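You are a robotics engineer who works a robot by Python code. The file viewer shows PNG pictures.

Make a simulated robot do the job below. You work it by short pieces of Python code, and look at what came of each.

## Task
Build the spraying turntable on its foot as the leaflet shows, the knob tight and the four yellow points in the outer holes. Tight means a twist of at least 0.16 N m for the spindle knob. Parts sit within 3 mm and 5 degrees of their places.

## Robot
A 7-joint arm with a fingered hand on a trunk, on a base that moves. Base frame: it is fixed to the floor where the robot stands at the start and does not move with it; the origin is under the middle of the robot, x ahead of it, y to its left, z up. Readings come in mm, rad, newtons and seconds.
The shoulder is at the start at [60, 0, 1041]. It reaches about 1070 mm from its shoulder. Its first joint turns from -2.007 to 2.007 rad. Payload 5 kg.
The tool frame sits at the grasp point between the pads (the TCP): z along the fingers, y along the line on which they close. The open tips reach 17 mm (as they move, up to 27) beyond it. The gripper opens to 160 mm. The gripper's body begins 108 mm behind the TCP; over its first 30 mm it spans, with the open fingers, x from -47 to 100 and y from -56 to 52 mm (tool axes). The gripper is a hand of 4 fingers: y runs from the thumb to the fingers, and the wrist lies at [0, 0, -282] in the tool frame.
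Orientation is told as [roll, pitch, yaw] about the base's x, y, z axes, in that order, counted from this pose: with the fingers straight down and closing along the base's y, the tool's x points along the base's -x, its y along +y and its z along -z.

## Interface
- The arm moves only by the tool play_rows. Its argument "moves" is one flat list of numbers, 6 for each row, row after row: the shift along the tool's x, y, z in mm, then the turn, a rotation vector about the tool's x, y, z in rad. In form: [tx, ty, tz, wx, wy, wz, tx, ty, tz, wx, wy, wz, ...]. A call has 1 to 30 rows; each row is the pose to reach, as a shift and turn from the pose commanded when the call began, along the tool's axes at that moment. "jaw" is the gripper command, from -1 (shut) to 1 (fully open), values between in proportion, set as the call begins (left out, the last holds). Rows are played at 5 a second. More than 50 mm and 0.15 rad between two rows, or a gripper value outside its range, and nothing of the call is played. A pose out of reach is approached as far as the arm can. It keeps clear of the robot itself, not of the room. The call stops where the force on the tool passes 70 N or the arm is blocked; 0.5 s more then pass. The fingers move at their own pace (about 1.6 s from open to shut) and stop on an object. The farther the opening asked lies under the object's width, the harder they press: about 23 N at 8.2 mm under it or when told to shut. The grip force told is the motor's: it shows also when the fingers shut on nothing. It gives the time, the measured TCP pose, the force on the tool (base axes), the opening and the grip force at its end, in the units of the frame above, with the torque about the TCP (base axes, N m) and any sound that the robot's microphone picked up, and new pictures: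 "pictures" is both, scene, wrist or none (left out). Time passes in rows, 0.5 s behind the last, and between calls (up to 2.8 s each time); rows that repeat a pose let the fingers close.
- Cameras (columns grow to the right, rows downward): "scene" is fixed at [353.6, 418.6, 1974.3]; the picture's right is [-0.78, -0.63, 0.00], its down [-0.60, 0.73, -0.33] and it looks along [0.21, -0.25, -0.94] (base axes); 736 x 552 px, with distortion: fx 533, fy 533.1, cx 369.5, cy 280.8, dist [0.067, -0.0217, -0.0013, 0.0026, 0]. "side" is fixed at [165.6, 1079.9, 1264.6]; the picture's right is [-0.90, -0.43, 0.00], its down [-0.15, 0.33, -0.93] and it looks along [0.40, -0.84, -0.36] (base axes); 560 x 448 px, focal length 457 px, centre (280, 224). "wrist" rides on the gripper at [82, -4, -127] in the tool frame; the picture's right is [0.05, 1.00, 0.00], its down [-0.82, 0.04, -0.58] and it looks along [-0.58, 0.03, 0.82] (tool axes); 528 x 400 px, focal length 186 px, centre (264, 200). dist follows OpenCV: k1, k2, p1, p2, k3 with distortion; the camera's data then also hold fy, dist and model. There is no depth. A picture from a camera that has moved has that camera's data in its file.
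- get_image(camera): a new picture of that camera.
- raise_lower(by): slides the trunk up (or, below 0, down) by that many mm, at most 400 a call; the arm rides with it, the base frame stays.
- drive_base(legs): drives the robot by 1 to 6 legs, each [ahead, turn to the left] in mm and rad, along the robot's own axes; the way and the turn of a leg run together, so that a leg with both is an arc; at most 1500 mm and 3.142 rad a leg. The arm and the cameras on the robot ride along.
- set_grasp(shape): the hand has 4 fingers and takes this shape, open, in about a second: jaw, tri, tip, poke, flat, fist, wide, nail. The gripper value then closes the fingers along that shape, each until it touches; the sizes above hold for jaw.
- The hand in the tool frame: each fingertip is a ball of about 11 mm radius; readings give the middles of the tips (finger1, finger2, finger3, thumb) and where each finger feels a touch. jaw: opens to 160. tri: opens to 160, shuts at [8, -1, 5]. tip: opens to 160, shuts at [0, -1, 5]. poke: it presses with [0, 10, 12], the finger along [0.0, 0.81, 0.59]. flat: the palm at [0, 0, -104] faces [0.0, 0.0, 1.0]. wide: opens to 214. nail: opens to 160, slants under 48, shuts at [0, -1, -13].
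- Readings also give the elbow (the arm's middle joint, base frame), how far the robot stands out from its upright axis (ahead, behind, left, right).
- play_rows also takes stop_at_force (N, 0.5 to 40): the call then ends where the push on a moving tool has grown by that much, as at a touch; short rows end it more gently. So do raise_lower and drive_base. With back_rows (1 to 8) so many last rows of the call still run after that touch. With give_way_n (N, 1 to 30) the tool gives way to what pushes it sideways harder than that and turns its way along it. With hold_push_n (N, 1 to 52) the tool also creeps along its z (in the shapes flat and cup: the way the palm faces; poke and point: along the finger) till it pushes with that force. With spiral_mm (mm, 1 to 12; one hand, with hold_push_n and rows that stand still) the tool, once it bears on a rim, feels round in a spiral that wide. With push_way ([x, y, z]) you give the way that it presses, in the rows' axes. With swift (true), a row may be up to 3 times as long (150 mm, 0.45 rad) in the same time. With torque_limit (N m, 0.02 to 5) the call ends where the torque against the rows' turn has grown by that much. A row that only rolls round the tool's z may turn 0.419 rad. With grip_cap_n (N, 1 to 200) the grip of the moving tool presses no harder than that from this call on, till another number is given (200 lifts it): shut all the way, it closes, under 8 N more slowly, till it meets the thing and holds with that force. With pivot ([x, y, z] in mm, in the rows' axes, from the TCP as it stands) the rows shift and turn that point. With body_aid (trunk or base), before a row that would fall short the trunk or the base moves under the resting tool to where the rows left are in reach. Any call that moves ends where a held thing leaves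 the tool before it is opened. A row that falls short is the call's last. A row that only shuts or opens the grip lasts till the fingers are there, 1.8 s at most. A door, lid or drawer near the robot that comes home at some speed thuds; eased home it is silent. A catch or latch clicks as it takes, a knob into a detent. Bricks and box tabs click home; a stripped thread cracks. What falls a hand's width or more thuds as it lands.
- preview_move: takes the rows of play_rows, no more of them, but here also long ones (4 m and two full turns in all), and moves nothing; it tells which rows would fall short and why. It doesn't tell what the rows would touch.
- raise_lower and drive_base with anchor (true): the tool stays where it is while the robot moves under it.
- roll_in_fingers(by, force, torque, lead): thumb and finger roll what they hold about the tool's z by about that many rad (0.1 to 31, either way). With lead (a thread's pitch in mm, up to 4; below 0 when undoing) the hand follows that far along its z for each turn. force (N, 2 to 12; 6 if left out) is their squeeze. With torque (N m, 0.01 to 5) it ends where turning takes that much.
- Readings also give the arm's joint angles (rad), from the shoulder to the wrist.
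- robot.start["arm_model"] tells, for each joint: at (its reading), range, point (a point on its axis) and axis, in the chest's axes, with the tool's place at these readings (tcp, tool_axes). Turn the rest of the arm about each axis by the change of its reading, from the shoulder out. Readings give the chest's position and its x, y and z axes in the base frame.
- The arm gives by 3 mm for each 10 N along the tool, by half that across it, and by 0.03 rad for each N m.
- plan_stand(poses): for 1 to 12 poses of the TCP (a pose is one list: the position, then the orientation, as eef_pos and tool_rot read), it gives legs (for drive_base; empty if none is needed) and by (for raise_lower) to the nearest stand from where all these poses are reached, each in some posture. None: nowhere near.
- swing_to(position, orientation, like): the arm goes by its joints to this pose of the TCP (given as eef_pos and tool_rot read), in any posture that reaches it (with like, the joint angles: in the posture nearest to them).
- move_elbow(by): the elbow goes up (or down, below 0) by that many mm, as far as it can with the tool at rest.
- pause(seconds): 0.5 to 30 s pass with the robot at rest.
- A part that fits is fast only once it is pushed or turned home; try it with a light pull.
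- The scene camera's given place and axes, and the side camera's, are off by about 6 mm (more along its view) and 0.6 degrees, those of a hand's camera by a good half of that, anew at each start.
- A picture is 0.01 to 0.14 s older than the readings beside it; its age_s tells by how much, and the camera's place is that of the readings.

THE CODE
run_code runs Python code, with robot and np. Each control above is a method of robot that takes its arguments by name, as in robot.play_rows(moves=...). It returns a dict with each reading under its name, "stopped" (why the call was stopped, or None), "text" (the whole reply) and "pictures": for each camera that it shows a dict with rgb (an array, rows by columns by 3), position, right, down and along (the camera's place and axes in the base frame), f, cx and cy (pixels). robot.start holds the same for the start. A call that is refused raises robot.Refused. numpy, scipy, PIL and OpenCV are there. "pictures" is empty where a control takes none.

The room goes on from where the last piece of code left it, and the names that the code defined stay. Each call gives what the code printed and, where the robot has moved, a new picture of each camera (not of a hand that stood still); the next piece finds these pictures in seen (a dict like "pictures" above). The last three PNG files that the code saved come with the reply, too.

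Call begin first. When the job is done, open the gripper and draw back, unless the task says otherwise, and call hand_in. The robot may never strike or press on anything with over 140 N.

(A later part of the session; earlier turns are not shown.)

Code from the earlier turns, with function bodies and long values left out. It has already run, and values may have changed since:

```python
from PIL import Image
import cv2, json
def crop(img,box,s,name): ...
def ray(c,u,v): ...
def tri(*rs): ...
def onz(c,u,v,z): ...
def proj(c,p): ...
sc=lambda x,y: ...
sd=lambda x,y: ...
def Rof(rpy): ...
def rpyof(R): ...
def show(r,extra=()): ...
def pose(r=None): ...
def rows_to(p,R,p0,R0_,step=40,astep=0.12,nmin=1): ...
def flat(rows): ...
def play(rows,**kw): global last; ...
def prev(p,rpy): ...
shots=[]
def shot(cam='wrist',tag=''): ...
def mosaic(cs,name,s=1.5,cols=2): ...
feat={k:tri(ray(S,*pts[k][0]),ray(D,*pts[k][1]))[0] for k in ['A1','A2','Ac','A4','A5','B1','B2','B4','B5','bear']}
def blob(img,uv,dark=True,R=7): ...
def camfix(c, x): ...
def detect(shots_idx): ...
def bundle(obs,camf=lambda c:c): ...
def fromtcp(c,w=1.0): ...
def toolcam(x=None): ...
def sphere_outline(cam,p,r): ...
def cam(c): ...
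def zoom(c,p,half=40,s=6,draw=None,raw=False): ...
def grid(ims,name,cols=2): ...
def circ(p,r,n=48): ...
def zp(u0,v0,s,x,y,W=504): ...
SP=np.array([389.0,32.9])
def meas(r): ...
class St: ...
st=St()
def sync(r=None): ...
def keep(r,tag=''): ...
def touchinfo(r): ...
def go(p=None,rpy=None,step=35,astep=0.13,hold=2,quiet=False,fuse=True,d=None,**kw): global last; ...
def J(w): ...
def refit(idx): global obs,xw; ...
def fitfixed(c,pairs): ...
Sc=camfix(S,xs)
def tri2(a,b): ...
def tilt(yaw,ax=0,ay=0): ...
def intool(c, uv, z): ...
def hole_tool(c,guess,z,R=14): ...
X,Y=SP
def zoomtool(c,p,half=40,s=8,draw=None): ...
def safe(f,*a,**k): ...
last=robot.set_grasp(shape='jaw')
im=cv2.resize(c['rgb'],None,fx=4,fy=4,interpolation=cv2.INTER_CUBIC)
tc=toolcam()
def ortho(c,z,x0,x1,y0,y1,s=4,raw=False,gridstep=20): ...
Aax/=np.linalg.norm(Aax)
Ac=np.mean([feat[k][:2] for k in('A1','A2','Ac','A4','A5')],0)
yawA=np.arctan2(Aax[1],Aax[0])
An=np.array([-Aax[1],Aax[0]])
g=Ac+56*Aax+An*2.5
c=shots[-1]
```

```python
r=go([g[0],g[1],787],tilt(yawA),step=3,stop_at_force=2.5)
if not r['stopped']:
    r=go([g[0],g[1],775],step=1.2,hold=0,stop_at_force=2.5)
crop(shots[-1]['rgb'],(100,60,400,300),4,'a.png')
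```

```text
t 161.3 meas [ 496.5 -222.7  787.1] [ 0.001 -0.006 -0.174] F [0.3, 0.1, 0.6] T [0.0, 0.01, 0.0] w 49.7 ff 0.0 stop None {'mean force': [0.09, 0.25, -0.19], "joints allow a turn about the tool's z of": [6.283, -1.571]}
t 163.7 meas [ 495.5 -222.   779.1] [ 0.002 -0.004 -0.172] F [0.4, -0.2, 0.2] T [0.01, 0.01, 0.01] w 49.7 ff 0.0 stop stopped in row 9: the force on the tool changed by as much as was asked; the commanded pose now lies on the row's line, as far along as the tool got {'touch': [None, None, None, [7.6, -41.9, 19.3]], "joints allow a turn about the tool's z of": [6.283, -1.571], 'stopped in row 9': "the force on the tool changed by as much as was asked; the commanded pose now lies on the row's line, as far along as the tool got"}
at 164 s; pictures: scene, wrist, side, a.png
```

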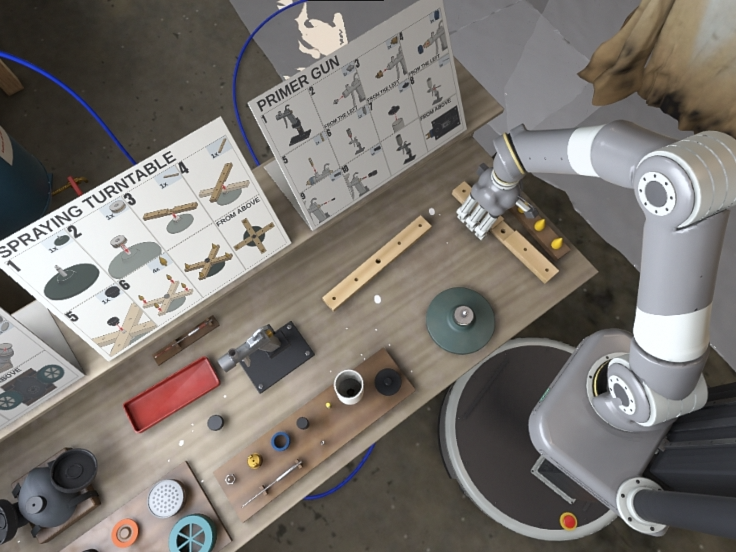

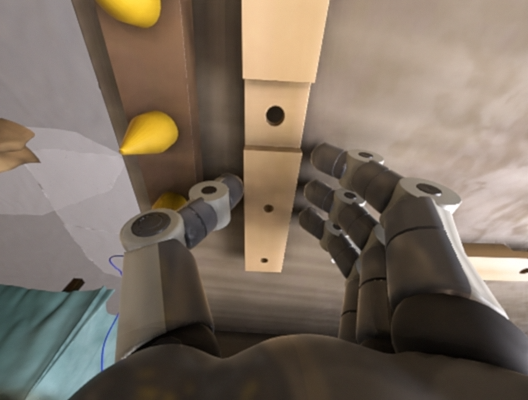

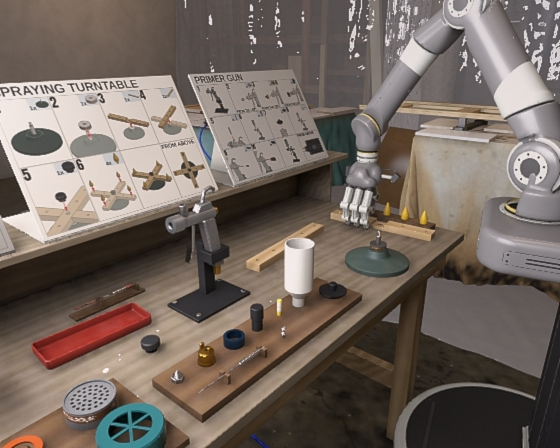

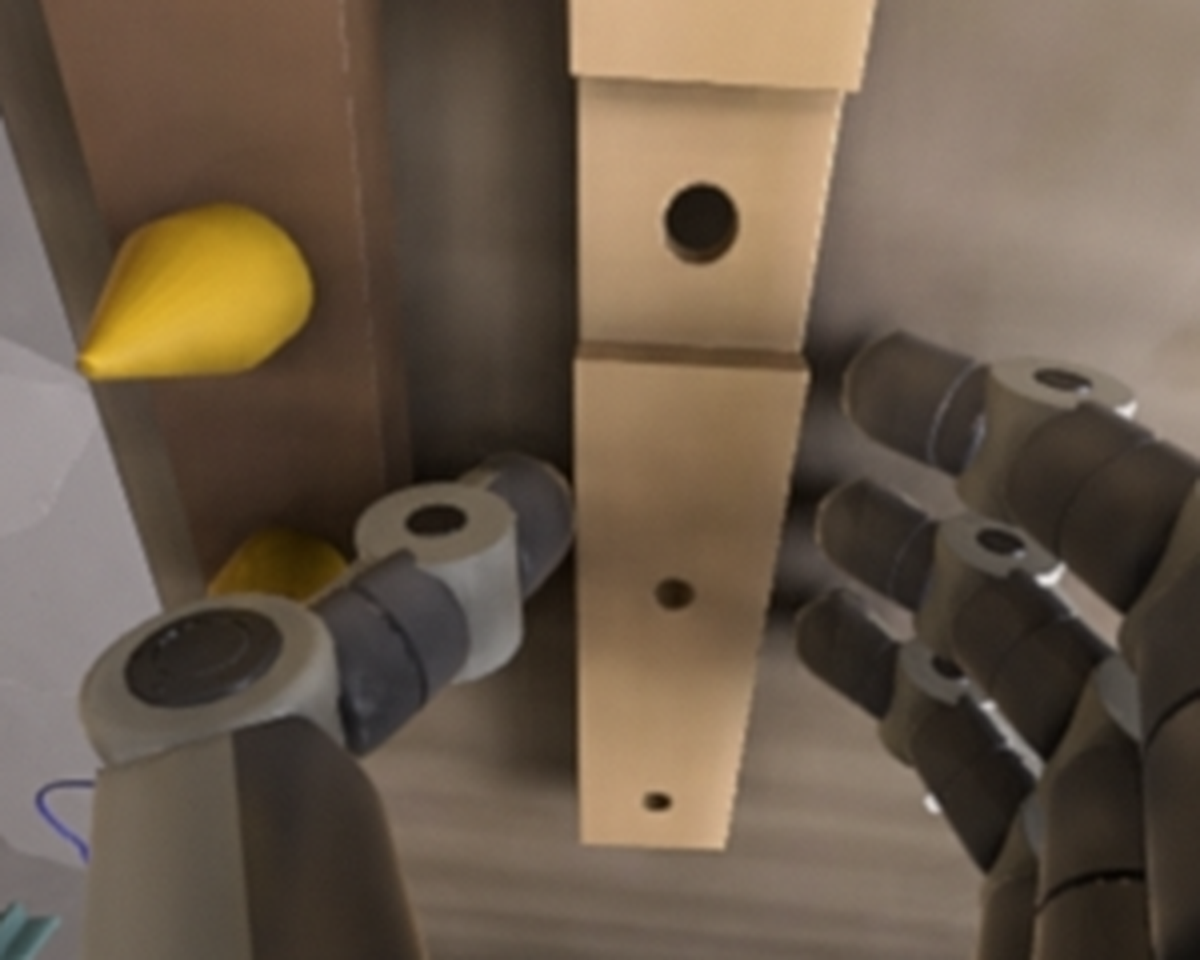

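```python
def holes(c,guess):
    out={}
    for k,(p,R_) in guess.items():
        uv=proj(toolcam(),p); b=blob(c['rgb'],uv-.5,R=R_)
        out[k]=None if b is None else intool(c,b+.5,p[2]).round(2)
    return out
GA={'c':([56,-2,9],17),'2':([-14,-2,-1],10),'1':([-84,-2,-1],7)}
print(holes(shots[-1],GA))
r=safe(go,d=[0,0,0.5],jaw=-1,hold=6,grip_cap_n=20); print(r['fingertips']); print(holes(shots[-1],GA))
r=safe(go,d=[0,0,6],step=2); print(r['fingertips']); print(holes(shots[-1],GA))
crop(shots[-1]['rgb'],(100,60,400,300),4,'a.png')
```

```text
{'c': array([56.23, -3.03,  9.  ]), '2': array([-14.16,  -2.94,  -1.  ]), '1': array([-84.05,  -2.91,  -1.  ])}
t 165.4 meas [ 495.  -222.5  778.9] [ 0.002 -0.005 -0.174] F [0.7, 0.1, -0.2] T [0.02, 0.03, 0.01] w 35.9 ff 18.9 stop None {'mean force': [0.2, 0.07, 0.62], 'touch': [[30.1, 15.7, 5.5], [-0.3, 16.1, 5.8], [-29.6, 16.2, 6.0], [-0.3, -24.0, 3.9]], "joints allow a turn about the tool's z of": [6.283, -1.571]}
[[30.1, 23.9, 6.0], [0.0, 23.4, 6.2], [-30.1, 23.3, 5.5], [-0.6, -34.1, 4.0]]
{'c': array([55.47, -2.89,  9.  ]), '2': array([-15.07,  -2.81,  -1.  ]), '1': array([-85.25,  -2.61,  -1.  ])}
t 167.0 meas [ 497.  -221.4  785.5] [ 0.     0.002 -0.172] F [-1.0, -0.9, -2.3] T [0.01, -0.03, -0.02] w 35.9 ff 19.5 stop None {'mean force': [0.17, 0.11, -1.75], 'touch': [[29.6, 15.8, 6.2], [-0.1, 16.3, 6.3], [-29.7, 16.2, 5.1], [0.2, -24.2, 4.1]], "joints allow a turn about the tool's z of": [6.283, -1.571]}
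[[30.1, 23.9, 6.0], [0.0, 23.4, 6.2], [-30.1, 23.3, 5.5], [-0.6, -34.1, 4.0]]
{'c': array([55.63, -2.99,  9.  ]), '2': array([-15.03,  -2.79,  -1.  ]), '1': array([-87.04,  -2.57,  -1.  ])}
at 167 s; pictures: scene, wrist, side, a.png
```

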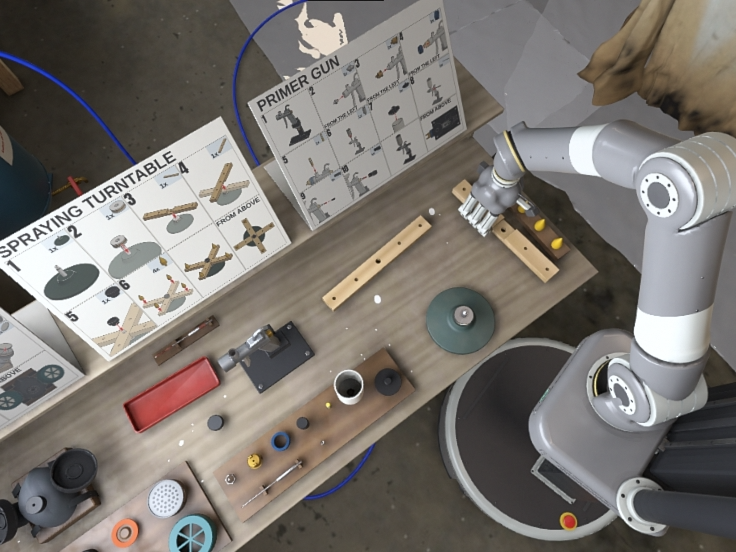

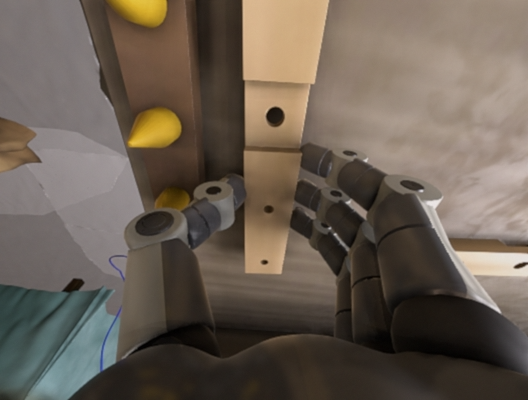

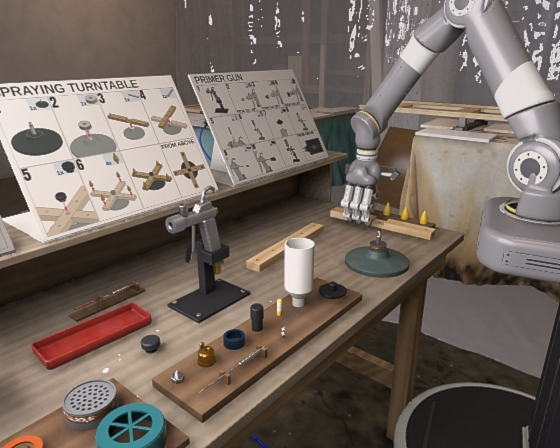

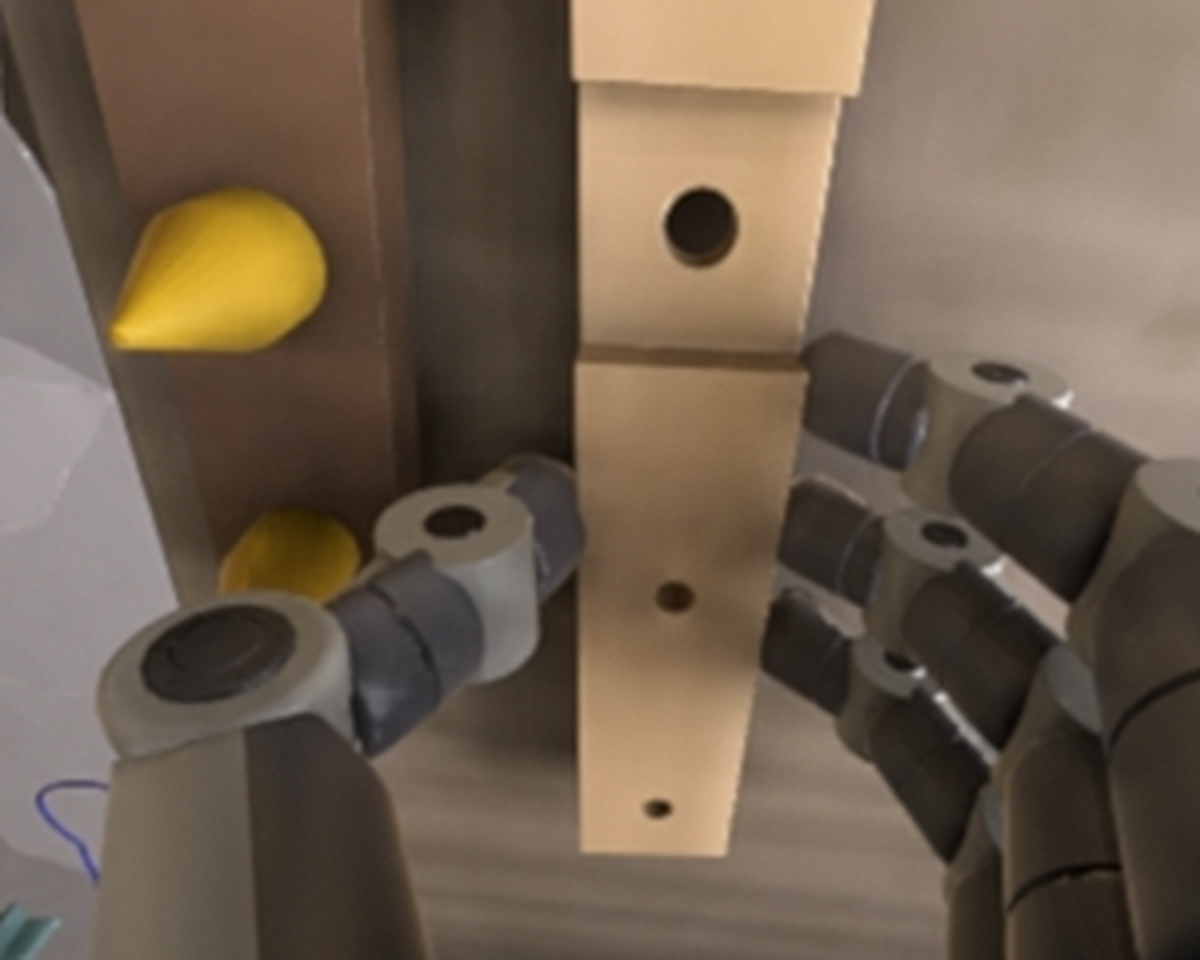

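```python
print('trunk front',onz(Sc,530,420,940),onz(Sc,575,352,940),onz(Sc,530,420,850),tri2((530,425),(479,238)))
go(d=[0,3,20],step=5)
go(d=[0,5,70],step=12)
print(holes(shots[-1],GA))
Rt=tilt(yawA,0,0)
hT=np.array([55.6,-3.0,9.])
tgt=np.r_[SP,0]-Rt@hT; 
go([tgt[0],tgt[1],880],Rt,step=15)
print(holes(shots[-1],GA))
crop(shots[-1]['rgb'],(100,0,400,300),4,'a.png')
```

```text
trunk front [169.496 159.942 940.   ] [173.819  -3.118 940.   ] [153.771 138.899 850.   ] (array([160.895, 163.404, 920.427]), [1.1, 1.1])
t 168.5 meas [ 496.6 -218.9  806.1] [ 0.001  0.002 -0.174] F [0.2, -0.2, -1.9] T [0.01, -0.11, 0.01] w 35.9 ff 19.8 stop None {'mean force': [-0.24, 0.51, -1.56], 'touch': [[30.4, 14.9, 5.9], [0.3, 16.5, 5.6], [-30.4, 15.9, 6.0], [0.2, -23.3, 3.6]], "joints allow a turn about the tool's z of": [6.283, -1.571]}
t 170.2 meas [ 496.5 -213.8  874.6] [ 0.001  0.002 -0.174] F [0.4, -0.4, -1.9] T [-0.01, -0.08, 0.01] w 35.4 ff 20.4 stop None {'mean force': [-0.2, 0.19, -1.29], 'touch': [[30.1, 15.6, 5.4], [0.0, 16.2, 6.5], [-30.4, 15.9, 6.0], [-0.4, -23.7, 3.6]], "joints allow a turn about the tool's z of": [6.283, -1.396]}
{'c': array([54.49, -2.6 ,  9.  ]), '2': array([-15.06,  -2.89,  -1.  ]), '1': array([-87.48,  -2.53,  -1.  ])}
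t 174.1 meas [444.3  25.6 879.6] [ 0.001  0.002 -0.174] F [0.6, 0.0, -1.7] T [0.01, -0.07, -0.02] w 35.0 ff 20.3 stop None {'mean force': [0.24, -0.05, -1.66], 'touch': [[30.3, 16.2, 6.1], [0.3, 16.1, 5.8], [-29.9, 16.0, 6.0], [0.5, -24.1, 3.6]], "joints allow a turn about the tool's z of": [4.538, -1.571]}
{'c': array([55.6, -3.5,  9. ]), '2': array([-14.9 ,  -3.06,  -1.  ]), '1': array([-86.98,  -2.57,  -1.  ])}
at 174 s; pictures: scene, wrist, side, a.png
```

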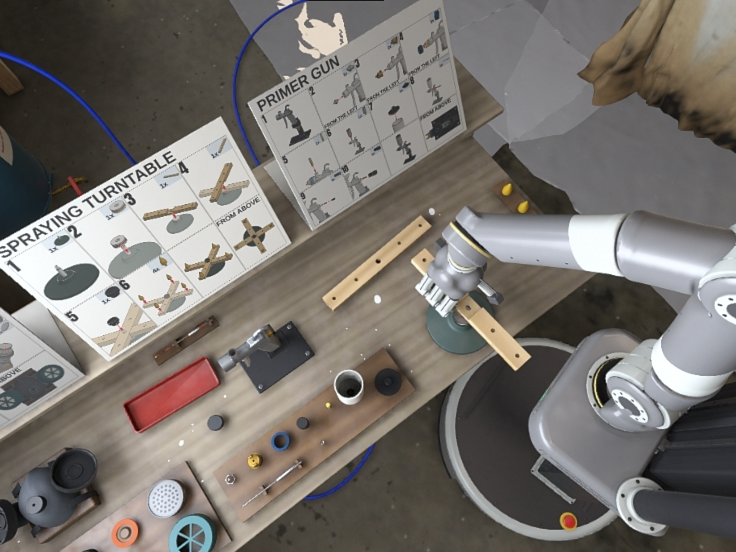

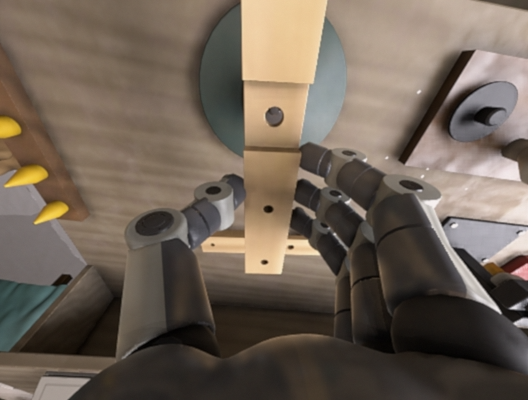

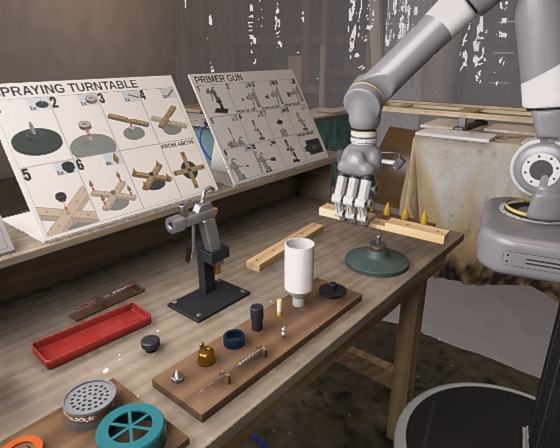

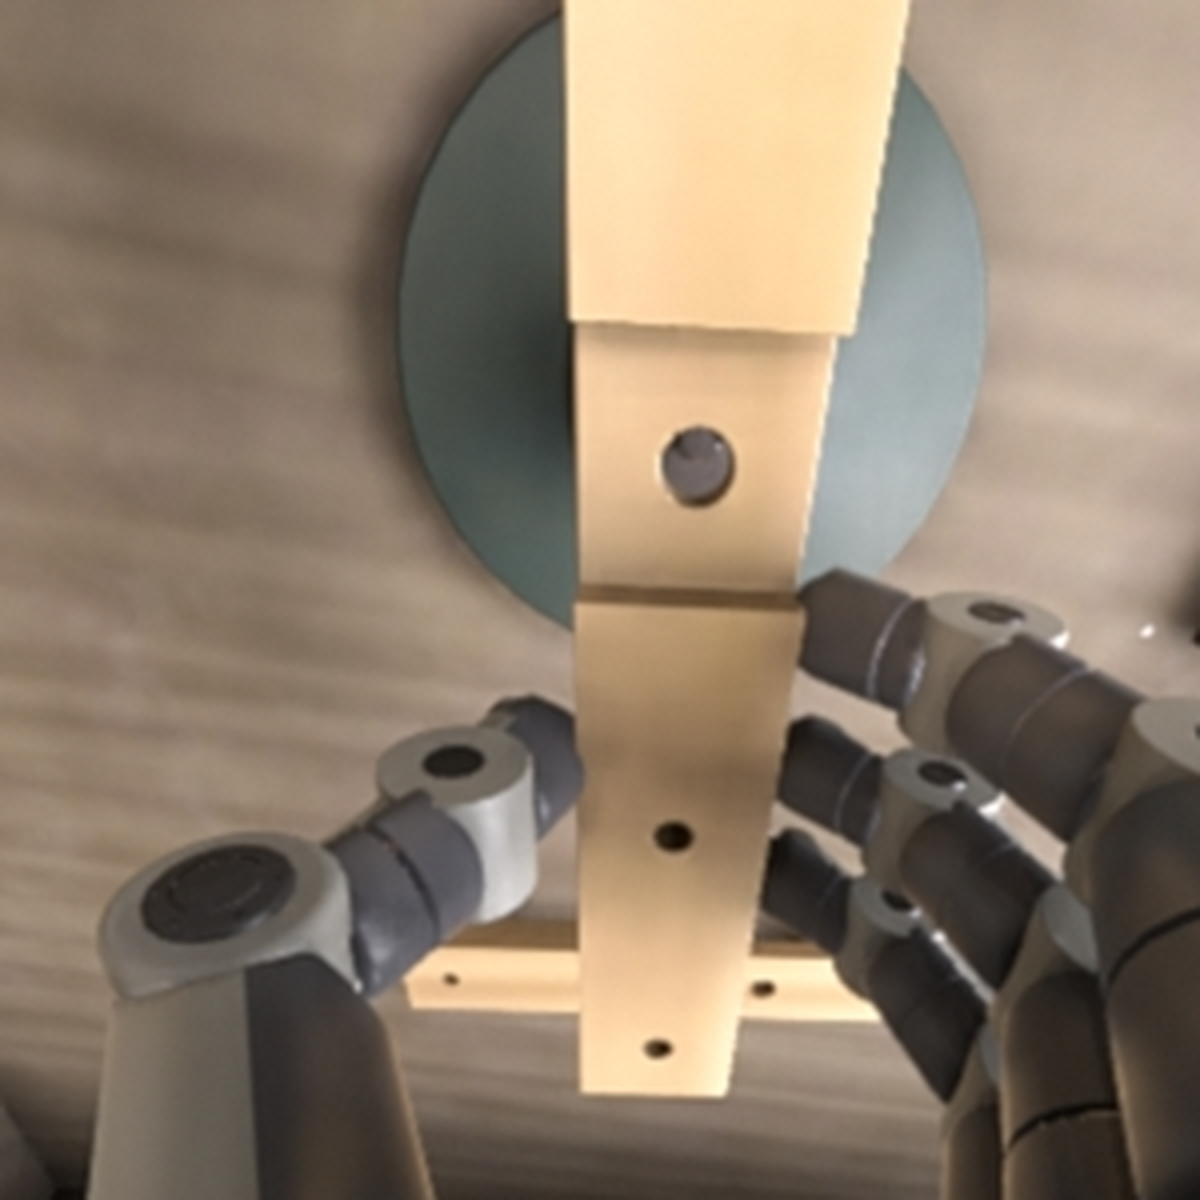

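```python
Rt=tilt(yawA,0,0.013)
hT=np.array([55.7,-3.4,14.])
tgt=np.r_[SP+[0.3,0.1],0]-Rt@hT
r=go([tgt[0],tgt[1],870],Rt,step=4)
r=go([tgt[0],tgt[1],857],Rt,step=1.5,stop_at_force=3)
print(holes(shots[-1],GA))
hh=np.array([55.6,-3.4,9.5])
drA=[(circ(hh,6.4),(0,255,0))]
dr2=[(circ([X,Y,847.3],3.3),(255,0,0)),(circ([X,Y,834.3],6),(0,255,0))]
grid([zoomtool(shots[-2],hh,25,14,drA),zoomtool(shots[-1],hh,25,14,drA),zoom(shots[-2],[X,Y,847],25,14,dr2),zoom(shots[-1],[X,Y,847],25,14,dr2)],'b.png',2)
```

```text
t 175.2 meas [445.3  26.  870.5] [-0.001  0.012 -0.164] F [-0.2, 0.4, -1.9] T [-0.01, -0.09, 0.04] w 35.0 ff 19.9 stop None {'mean force': [0.08, 0.21, -1.44], 'touch': [[28.9, 16.2, 6.4], [-0.4, 16.2, 5.5], [-29.5, 16.5, 5.9], [0.4, -23.7, 4.1]], "joints allow a turn about the tool's z of": [4.538, -1.571]}
t 177.6 meas [444.4  25.9 857.4] [ 0.     0.013 -0.165] F [-0.3, 0.5, -1.0] T [-0.01, -0.11, -0.03] w 35.3 ff 20.1 stop None {'mean force': [0.24, 0.25, -1.61], 'touch': [[29.6, 15.2, 6.3], [-0.4, 15.8, 5.5], [-30.4, 15.9, 6.4], [0.4, -24.3, 3.6]], "joints allow a turn about the tool's z of": [4.712, -1.571]}
{'c': array([55.3 , -3.88,  9.  ]), '2': array([-14.81,  -3.1 ,  -1.  ]), '1': array([-85.86,  -2.63,  -1.  ])}
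at 178 s; pictures: scene, wrist, side, b.png
```

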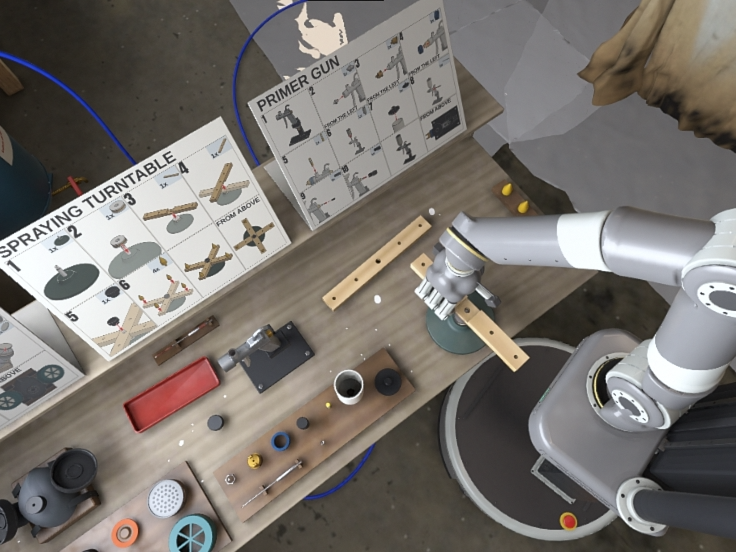

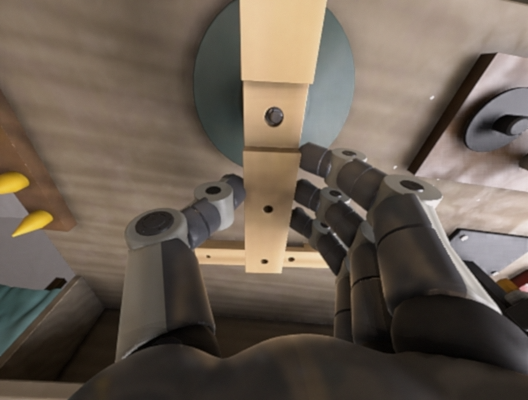

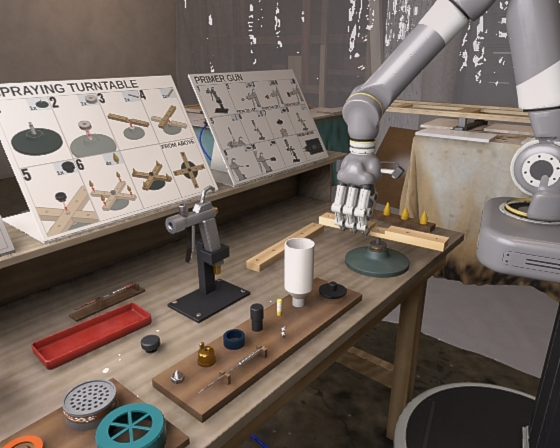

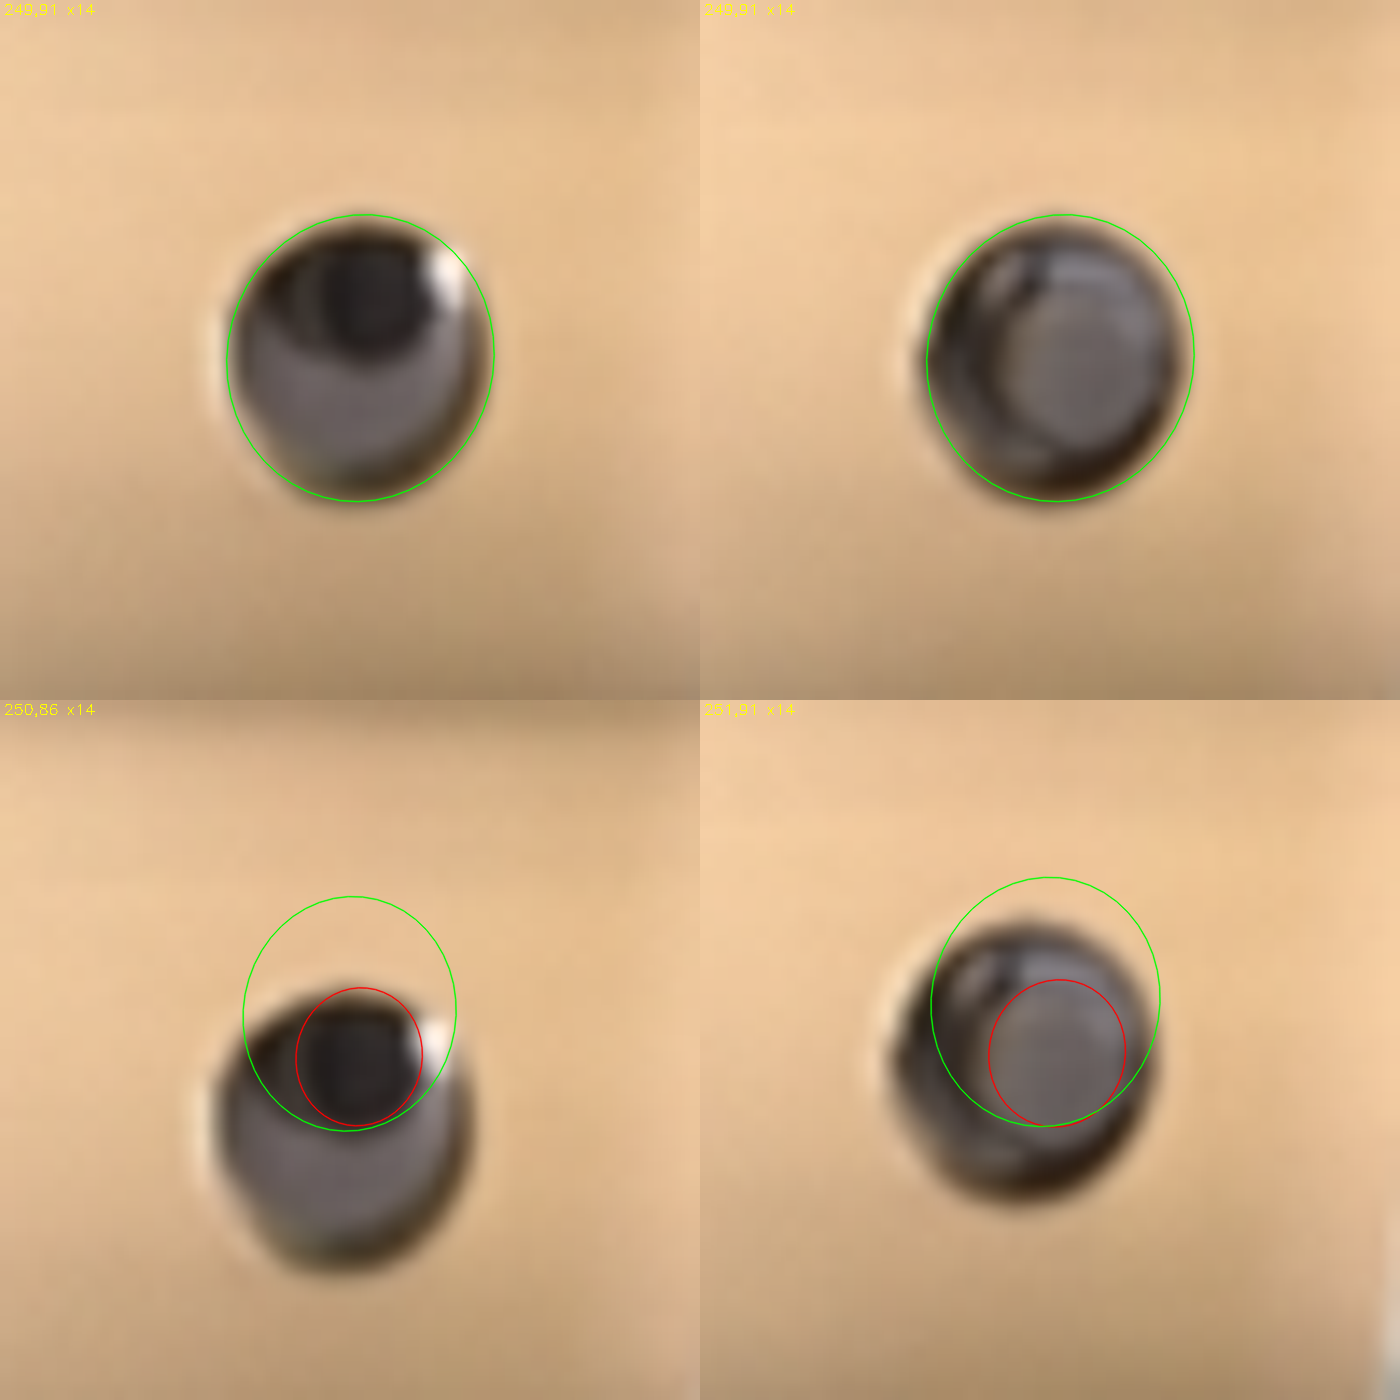

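```python
r=go(d=st.R@np.array([0,1.3,0]),fuse=False)
im0=zoomtool(shots[-1],hh,25,14,drA)
r=go(d=[0,0,-13],step=1,stop_at_force=4,fuse=False)
im1=zoomtool(shots[-1],hh,25,14,drA)
if not r['stopped']:
    r=go(d=[0,0,-18],step=1,hold=0,stop_at_force=4,fuse=False)
grid([im0,im1,zoomtool(shots[-1],hh,25,14,drA)],'b.png',2)
```

```text
t 178.3 meas [444.4  26.9 857.6] [ 0.001  0.012 -0.164] F [0.0, -0.8, -1.5] T [-0.01, -0.11, 0.0] w 35.3 ff 20.2 stop None {'mean force': [-0.16, 0.28, -1.82], 'touch': [[29.6, 15.6, 5.3], [0.2, 15.6, 5.7], [-30.0, 16.4, 5.8], [-0.1, -23.5, 3.7]], "joints allow a turn about the tool's z of": [4.712, -1.571]}
t 181.5 meas [445.3  28.  844.5] [ 0.001  0.012 -0.164] F [-0.1, 0.7, -1.7] T [0.0, -0.1, -0.01] w 35.6 ff 19.9 stop None {'mean force': [-0.08, -0.49, -1.31], 'touch': [[30.3, 15.6, 6.3], [0.4, 14.9, 6.3], [-29.8, 16.4, 5.9], [0.3, -25.0, 4.4]], "joints allow a turn about the tool's z of": [4.712, -2.094]}
t 185.3 meas [444.4  28.1 832.4] [ 0.001  0.014 -0.164] F [-0.4, -0.8, 0.6] T [-0.02, 0.01, 0.04] w 35.6 ff 19.8 stop stopped in row 16: the force on the tool changed by as much as was asked; the commanded pose now lies on the row's line, as far along as the tool got {'touch': [[30.1, 15.3, 5.1], [0.8, 15.3, 5.9], [-30.0, 16.5, 5.9], [0.0, -24.8, 4.0]], "joints allow a turn about the tool's z of": [6.283, -2.094], 'stopped in row 16': "the force on the tool changed by as much as was asked; the commanded pose now lies on the row's line, as far along as the tool got"}
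at 185 s; pictures: scene, wrist, side, b.png
```

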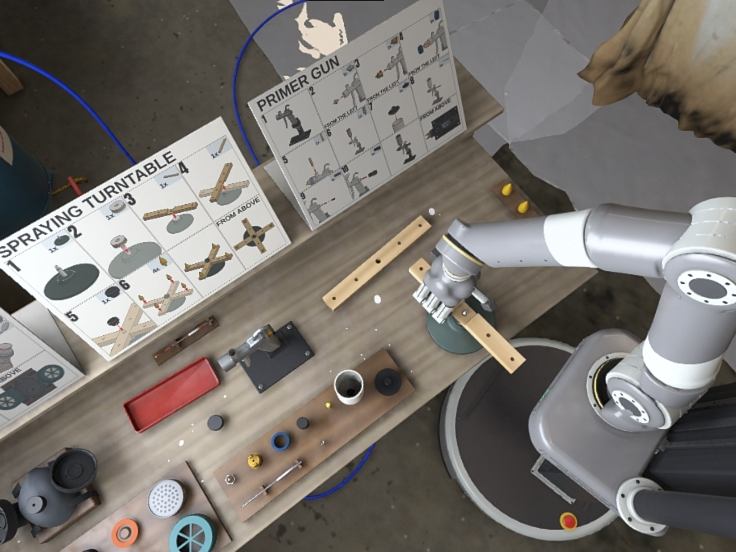

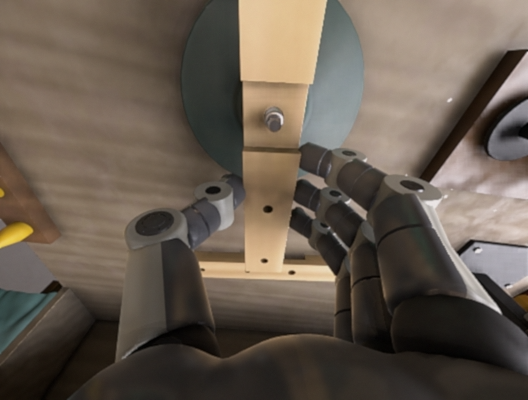

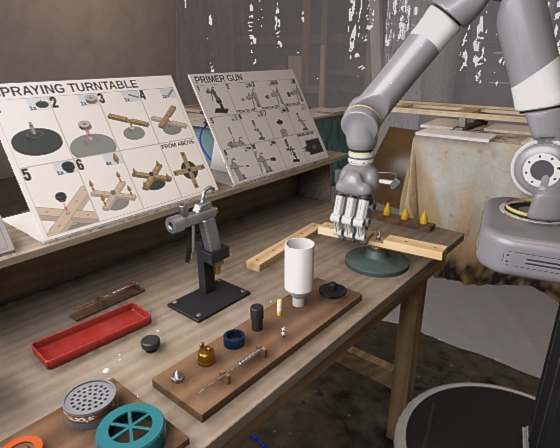

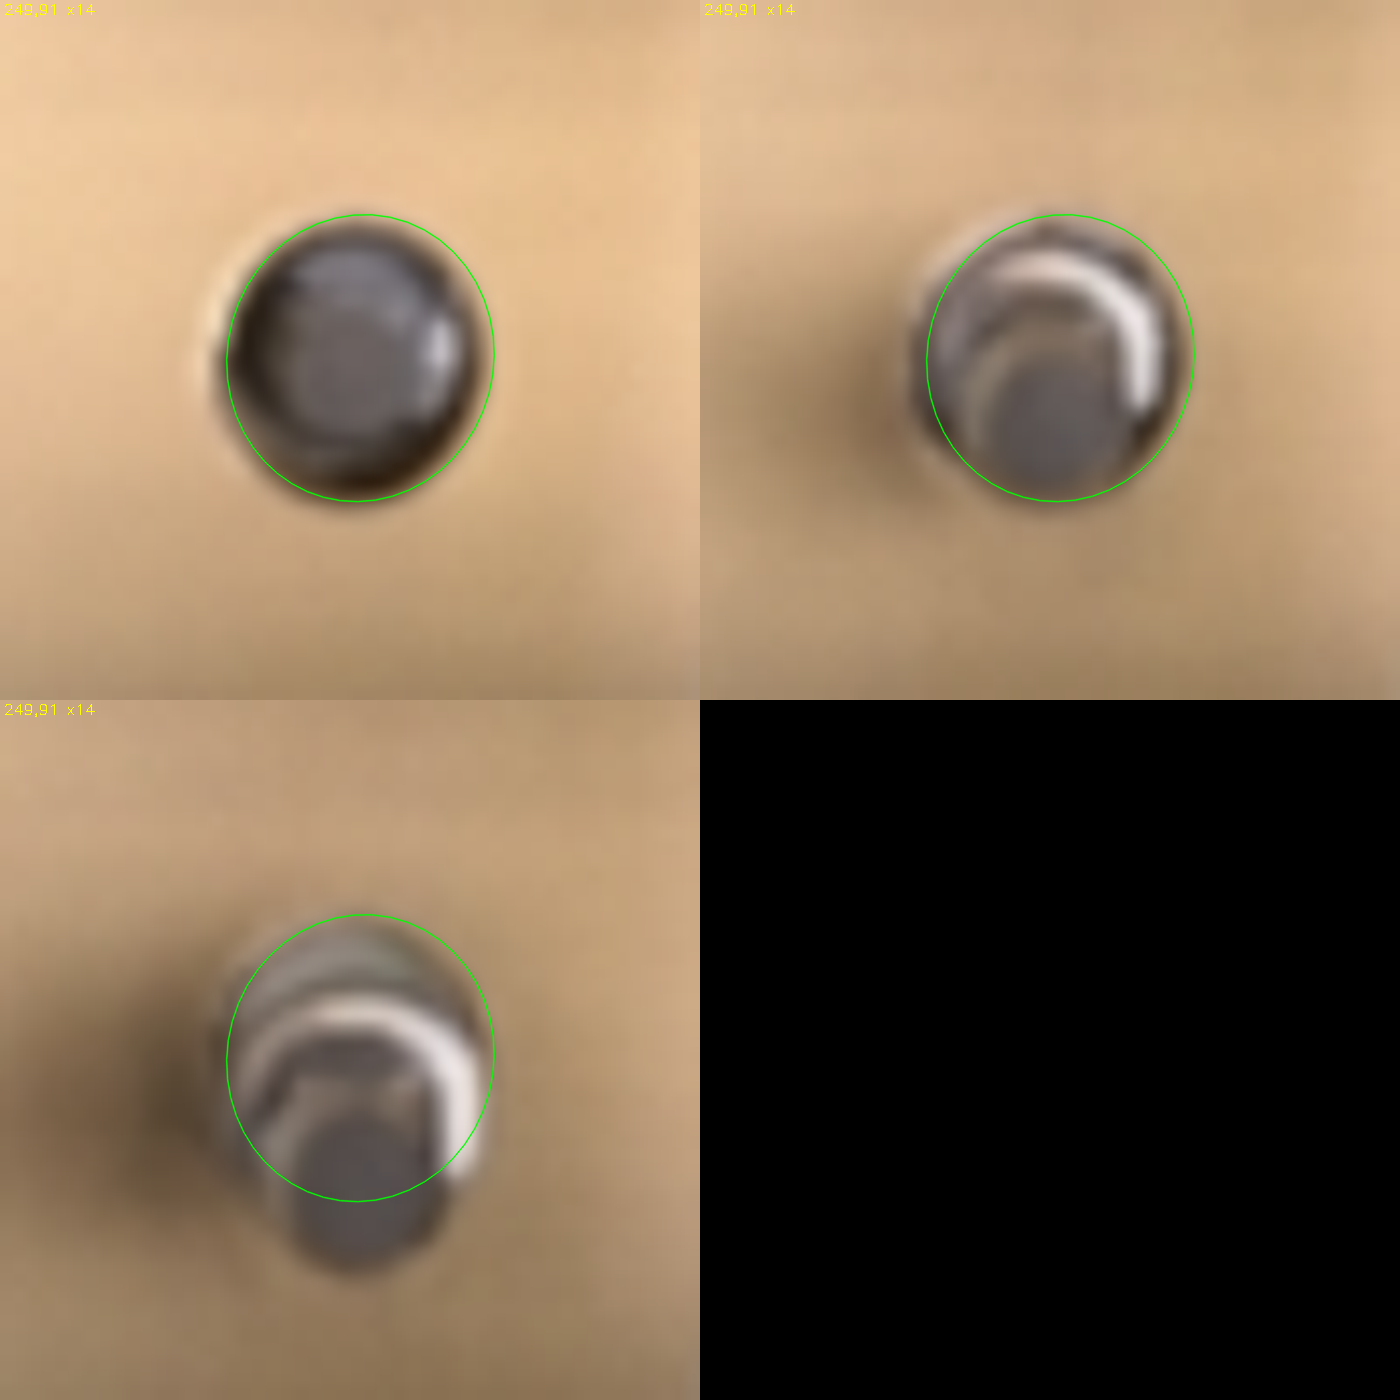

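```python
safe(go,d=[0,0,0],jaw=J(43),hold=4,fuse=False)
safe(go,d=[0,0,0],jaw=J(56),hold=3,fuse=False)
print(holes(shots[-1],GA))
safe(go,d=[0,0,30],step=6,stop_at_force=3)
go([430,28,900],tilt(yawA),jaw=J(100),step=15)
go([400,32,910],tilt(yawA),step=15)
mosaic(shots[-2:],'a.png',1.5)
```

```text
t 186.8 meas [444.5  28.1 832.3] [ 0.001  0.014 -0.164] F [0.5, -0.7, 0.3] T [0.02, -0.01, 0.01] w 43.5 ff 0.2 stop None {'mean force': [-0.11, -0.02, 0.19], "joints allow a turn about the tool's z of": [6.283, -2.094]}
t 188.2 meas [444.5  28.1 832.3] [ 0.001  0.014 -0.164] F [0.2, -0.4, -0.2] T [-0.01, -0.02, 0.0] w 55.5 ff 0.0 stop None {'mean force': [-0.02, 0.08, -0.14], "joints allow a turn about the tool's z of": [6.283, -2.094]}
{'c': None, '2': array([-15.27,  -0.68,  -1.  ]), '1': None}
t 190.1 meas [443.6  28.7 861. ] [ 0.     0.014 -0.164] F [-0.4, -0.5, 1.2] T [-0.01, 0.02, 0.02] w 55.5 ff 0.0 stop None {'mean force': [-0.28, -0.24, 0.74], "joints allow a turn about the tool's z of": [4.712, -1.571]}
t 191.2 meas [430.6  28.2 897.6] [ 0.002 -0.    -0.18 ] F [0.2, 0.1, 0.3] T [0.02, -0.02, 0.01] w 99.0 ff 0.0 stop None {'mean force': [-0.18, 0.6, 0.22], "joints allow a turn about the tool's z of": [4.538, -1.396]}
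t 192.2 meas [400.7  32.4 910.1] [ 0.001 -0.002 -0.17 ] F [0.5, 0.1, 0.0] T [-0.01, -0.02, -0.01] w 99.1 ff 0.1 stop None {'mean force': [-0.44, 0.26, -0.11], "joints allow a turn about the tool's z of": [4.538, -1.396]}
at 192 s; pictures: scene, wrist, side, a.png
```

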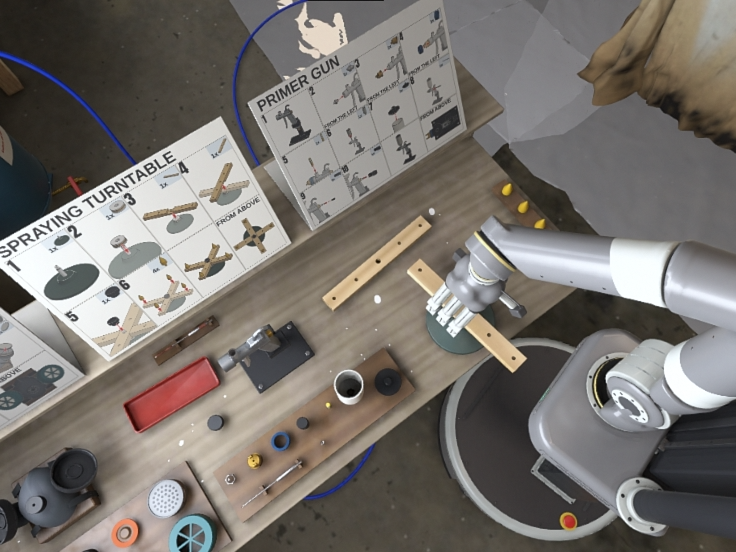

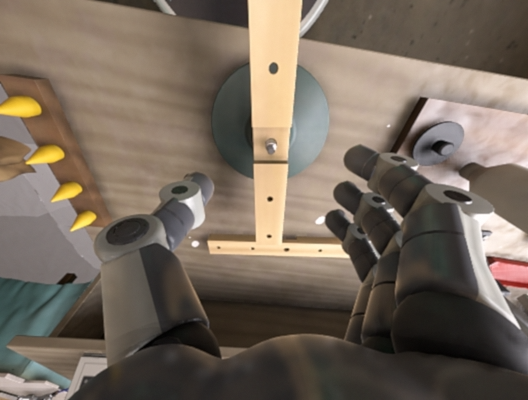

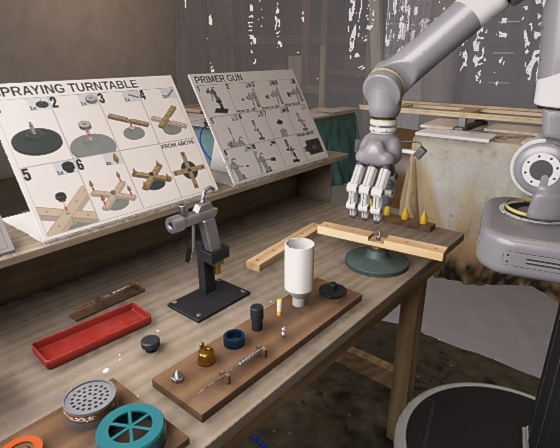

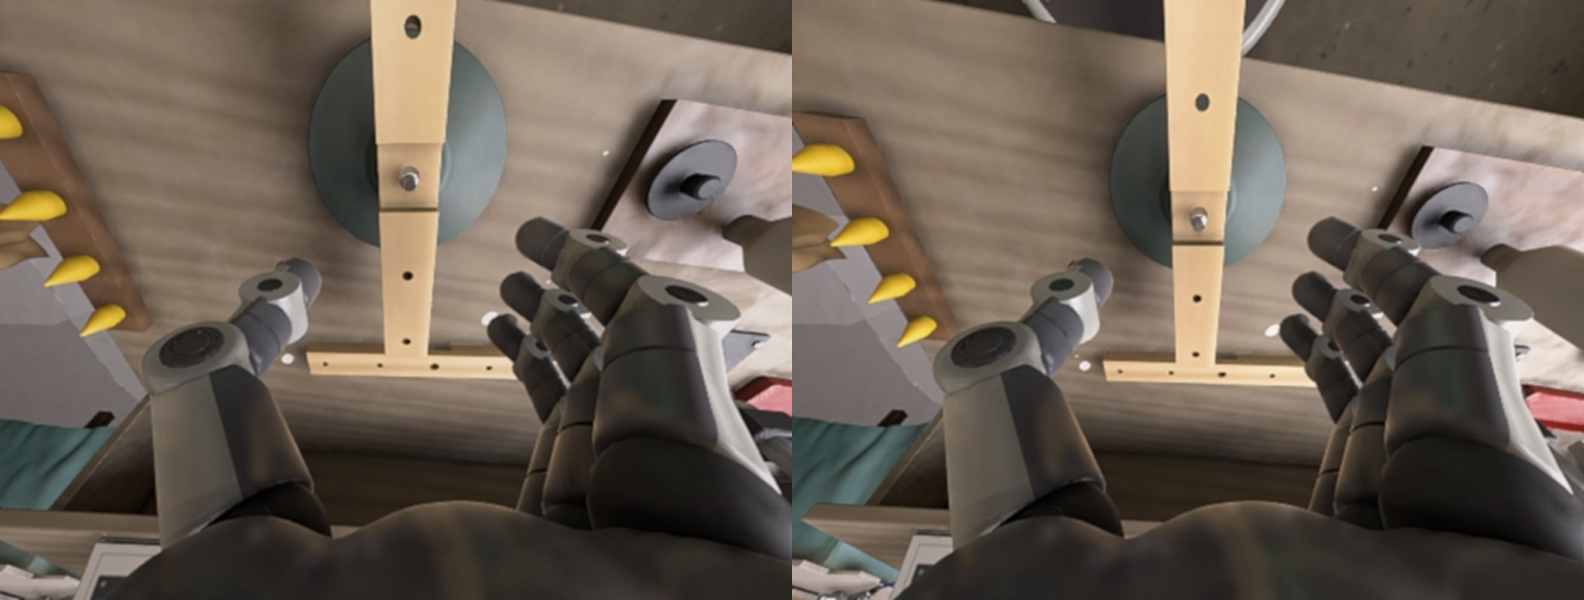

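```python
ZB=832.7
def findholes(c,ang,z=ZB,ds=(-140,-70,70,140),ctr=None,raw=False):
    ctr=SP if ctr is None else ctr
    cc=cam(c); out={}
    for d in ds:
        p=np.r_[ctr+d*np.array([np.cos(ang),np.sin(ang)]),z]
        q=p-cc['position']; dep=q@cc['along']
        if dep<30: continue
        uv=proj(cc,p); R_=int(np.clip(186*4*1.5/dep+5,7,20))
        b=blob(c['rgb'],uv-.5,R=R_)
        if b is not None: out[d]=onz(cc,*(b+.5),z)[:2]
    return out
def lineang(o):
    ks=sorted(o); 
    if len(ks)<2: return None
    A_=np.c_[ks,np.ones(len(ks))]; co=np.linalg.lstsq(A_,np.array([o[k] for k in ks]),rcond=None)[0]
    return np.arctan2(co[0,1],co[0,0]),np.linalg.norm(co[0]),co[1]
for c in shots[-3:]:
    o=findholes(c,-0.135); print(o,lineang(o))
Bc=np.mean([feat[k][:2] for k in('B1','B2','Bc','B4','B5')],0); Bax=(feat['B5']-feat['B1'])[:2]; Bax/=np.linalg.norm(Bax); yawB=np.arctan2(Bax[1],Bax[0]); print(Bc,yawB)
print(prev([398,102,900],[0,0,1.43]))
print(prev([398,102,833],[0,0,1.43]))
print(last['joint angles'])
```

```text
{70: array([458.473,  25.621]), 140: array([528.179,  16.937])} (np.float64(-0.12393437383007072), np.float64(1.0035024135676056), array([388.767,  34.304]))
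{-70: array([319.047,  43.178]), 70: array([459.344,  25.78 ]), 140: array([529.472,  17.359])} (np.float64(-0.1222773486919495), np.float64(1.0095746237760184), array([389.193,  34.519]))
{-70: array([319.425,  42.621]), 70: array([459.974,  25.376]), 140: array([529.953,  16.955])} (np.float64(-0.1214249987202614), np.float64(1.0101545404320178), array([389.657,  34.027]))
[628.684  42.693] 1.4169475314231457
every row is in reach
fingertips at the last pose, as now bent (base frame): [[334.0, 81.0, 893.0], [338.0, 111.0, 894.0], [343.0, 140.0, 893.0], [459.0, 93.0, 896.0]]
every row is in reach
fingertips at the last pose, as now bent (base frame): [[334.0, 81.0, 826.0], [338.0, 110.0, 827.0], [342.0, 140.0, 826.0], [459.0, 93.0, 829.0]]
[0.216, -0.04, 0.304, 2.353, -0.237, 0.96, -1.581]
at 192 s; pictures: scene, wrist, side
```

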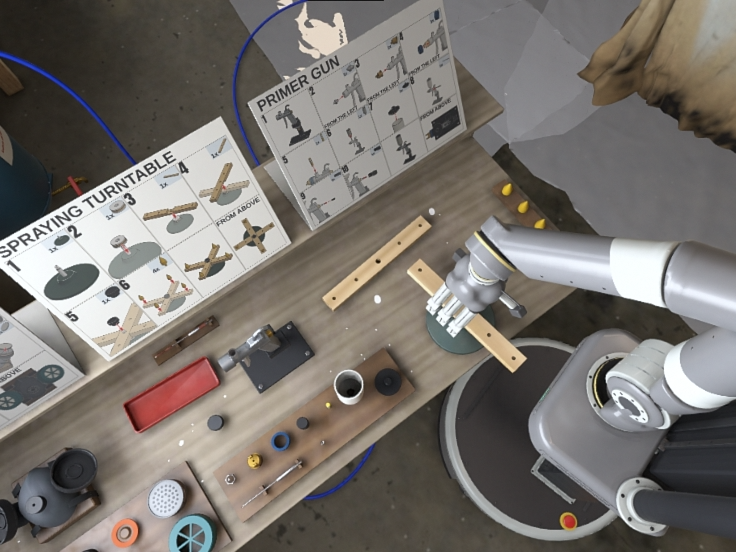

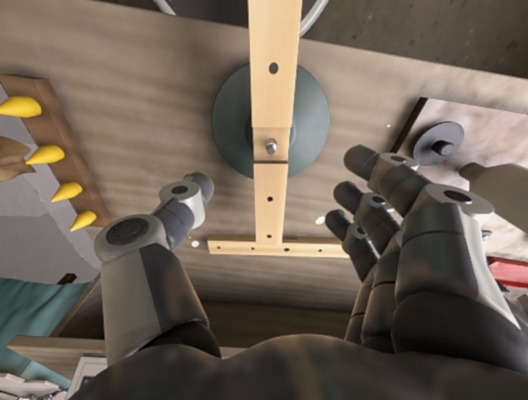

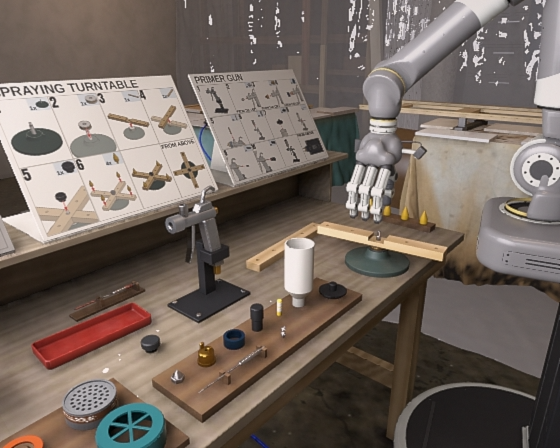

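```python
go([520,90,915],tilt(0.3),jaw=J(54))
go([590,125,900],tilt(yawB))
go([598,122,850],tilt(yawB),step=15,stop_at_force=4)
go([605,119,812],tilt(yawB),step=10,stop_at_force=4)
Rt=tilt(yawB)
gB=np.r_[Bc,0]-Rt@np.array([70,-1.5,0])
go([gB[0],gB[1],806],Rt,step=8,stop_at_force=4)
print(last['joint angles'])
GB={'c':([70,-1.5,26],17),'4':([0,-1.5,26],10),'5':([-70,-1.5,26],7)}
print(holes(shots[-1],GB))
```

```text
t 193.7 meas [520.7  89.2 913.4] [-0.005  0.002  0.301] F [0.4, 0.7, -0.2] T [0.0, 0.03, 0.04] w 52.0 ff 0.0 stop None {'mean force': [0.81, -0.13, 0.11], "joints allow a turn about the tool's z of": [5.061, -1.222]}
t 195.9 meas [589.7 123.9 900.8] [0.002 0.002 1.416] F [-0.5, 0.7, -0.8] T [-0.05, -0.01, 0.0] w 54.6 ff 0.0 stop None {'mean force': [-0.16, 0.39, 0.32], "joints allow a turn about the tool's z of": [6.283, -0.349]}
t 198.6 meas [599.  122.6 850.2] [-0.     0.002  1.414] F [0.0, 0.3, 0.1] T [-0.02, 0.0, 0.0] w 54.6 ff 0.0 stop None {'mean force': [-0.28, 0.13, 0.18], "joints allow a turn about the tool's z of": [6.283, -0.349]}
t 200.7 meas [605.6 119.3 811.7] [0.001 0.004 1.412] F [0.5, -0.1, -0.5] T [0.02, 0.01, -0.01] w 54.6 ff 0.0 stop None {'mean force': [0.08, 0.43, -0.28], "joints allow a turn about the tool's z of": [6.283, -0.349]}
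t 202.6 meas [637.7 112.2 805.3] [0.003 0.003 1.413] F [0.3, 0.0, 0.2] T [-0.01, -0.04, 0.03] w 54.6 ff 0.0 stop None {'mean force': [0.08, 0.0, -0.14], "joints allow a turn about the tool's z of": [6.283, -0.349]}
[0.152, 0.717, 0.473, 1.635, -0.675, 1.038, -2.786]
{'c': array([70.59, -0.44, 26.  ]), '4': array([ 0.39, -0.32, 26.  ]), '5': array([-69.8 ,  -0.25,  26.  ])}
at 203 s; pictures: scene, wrist, side
```

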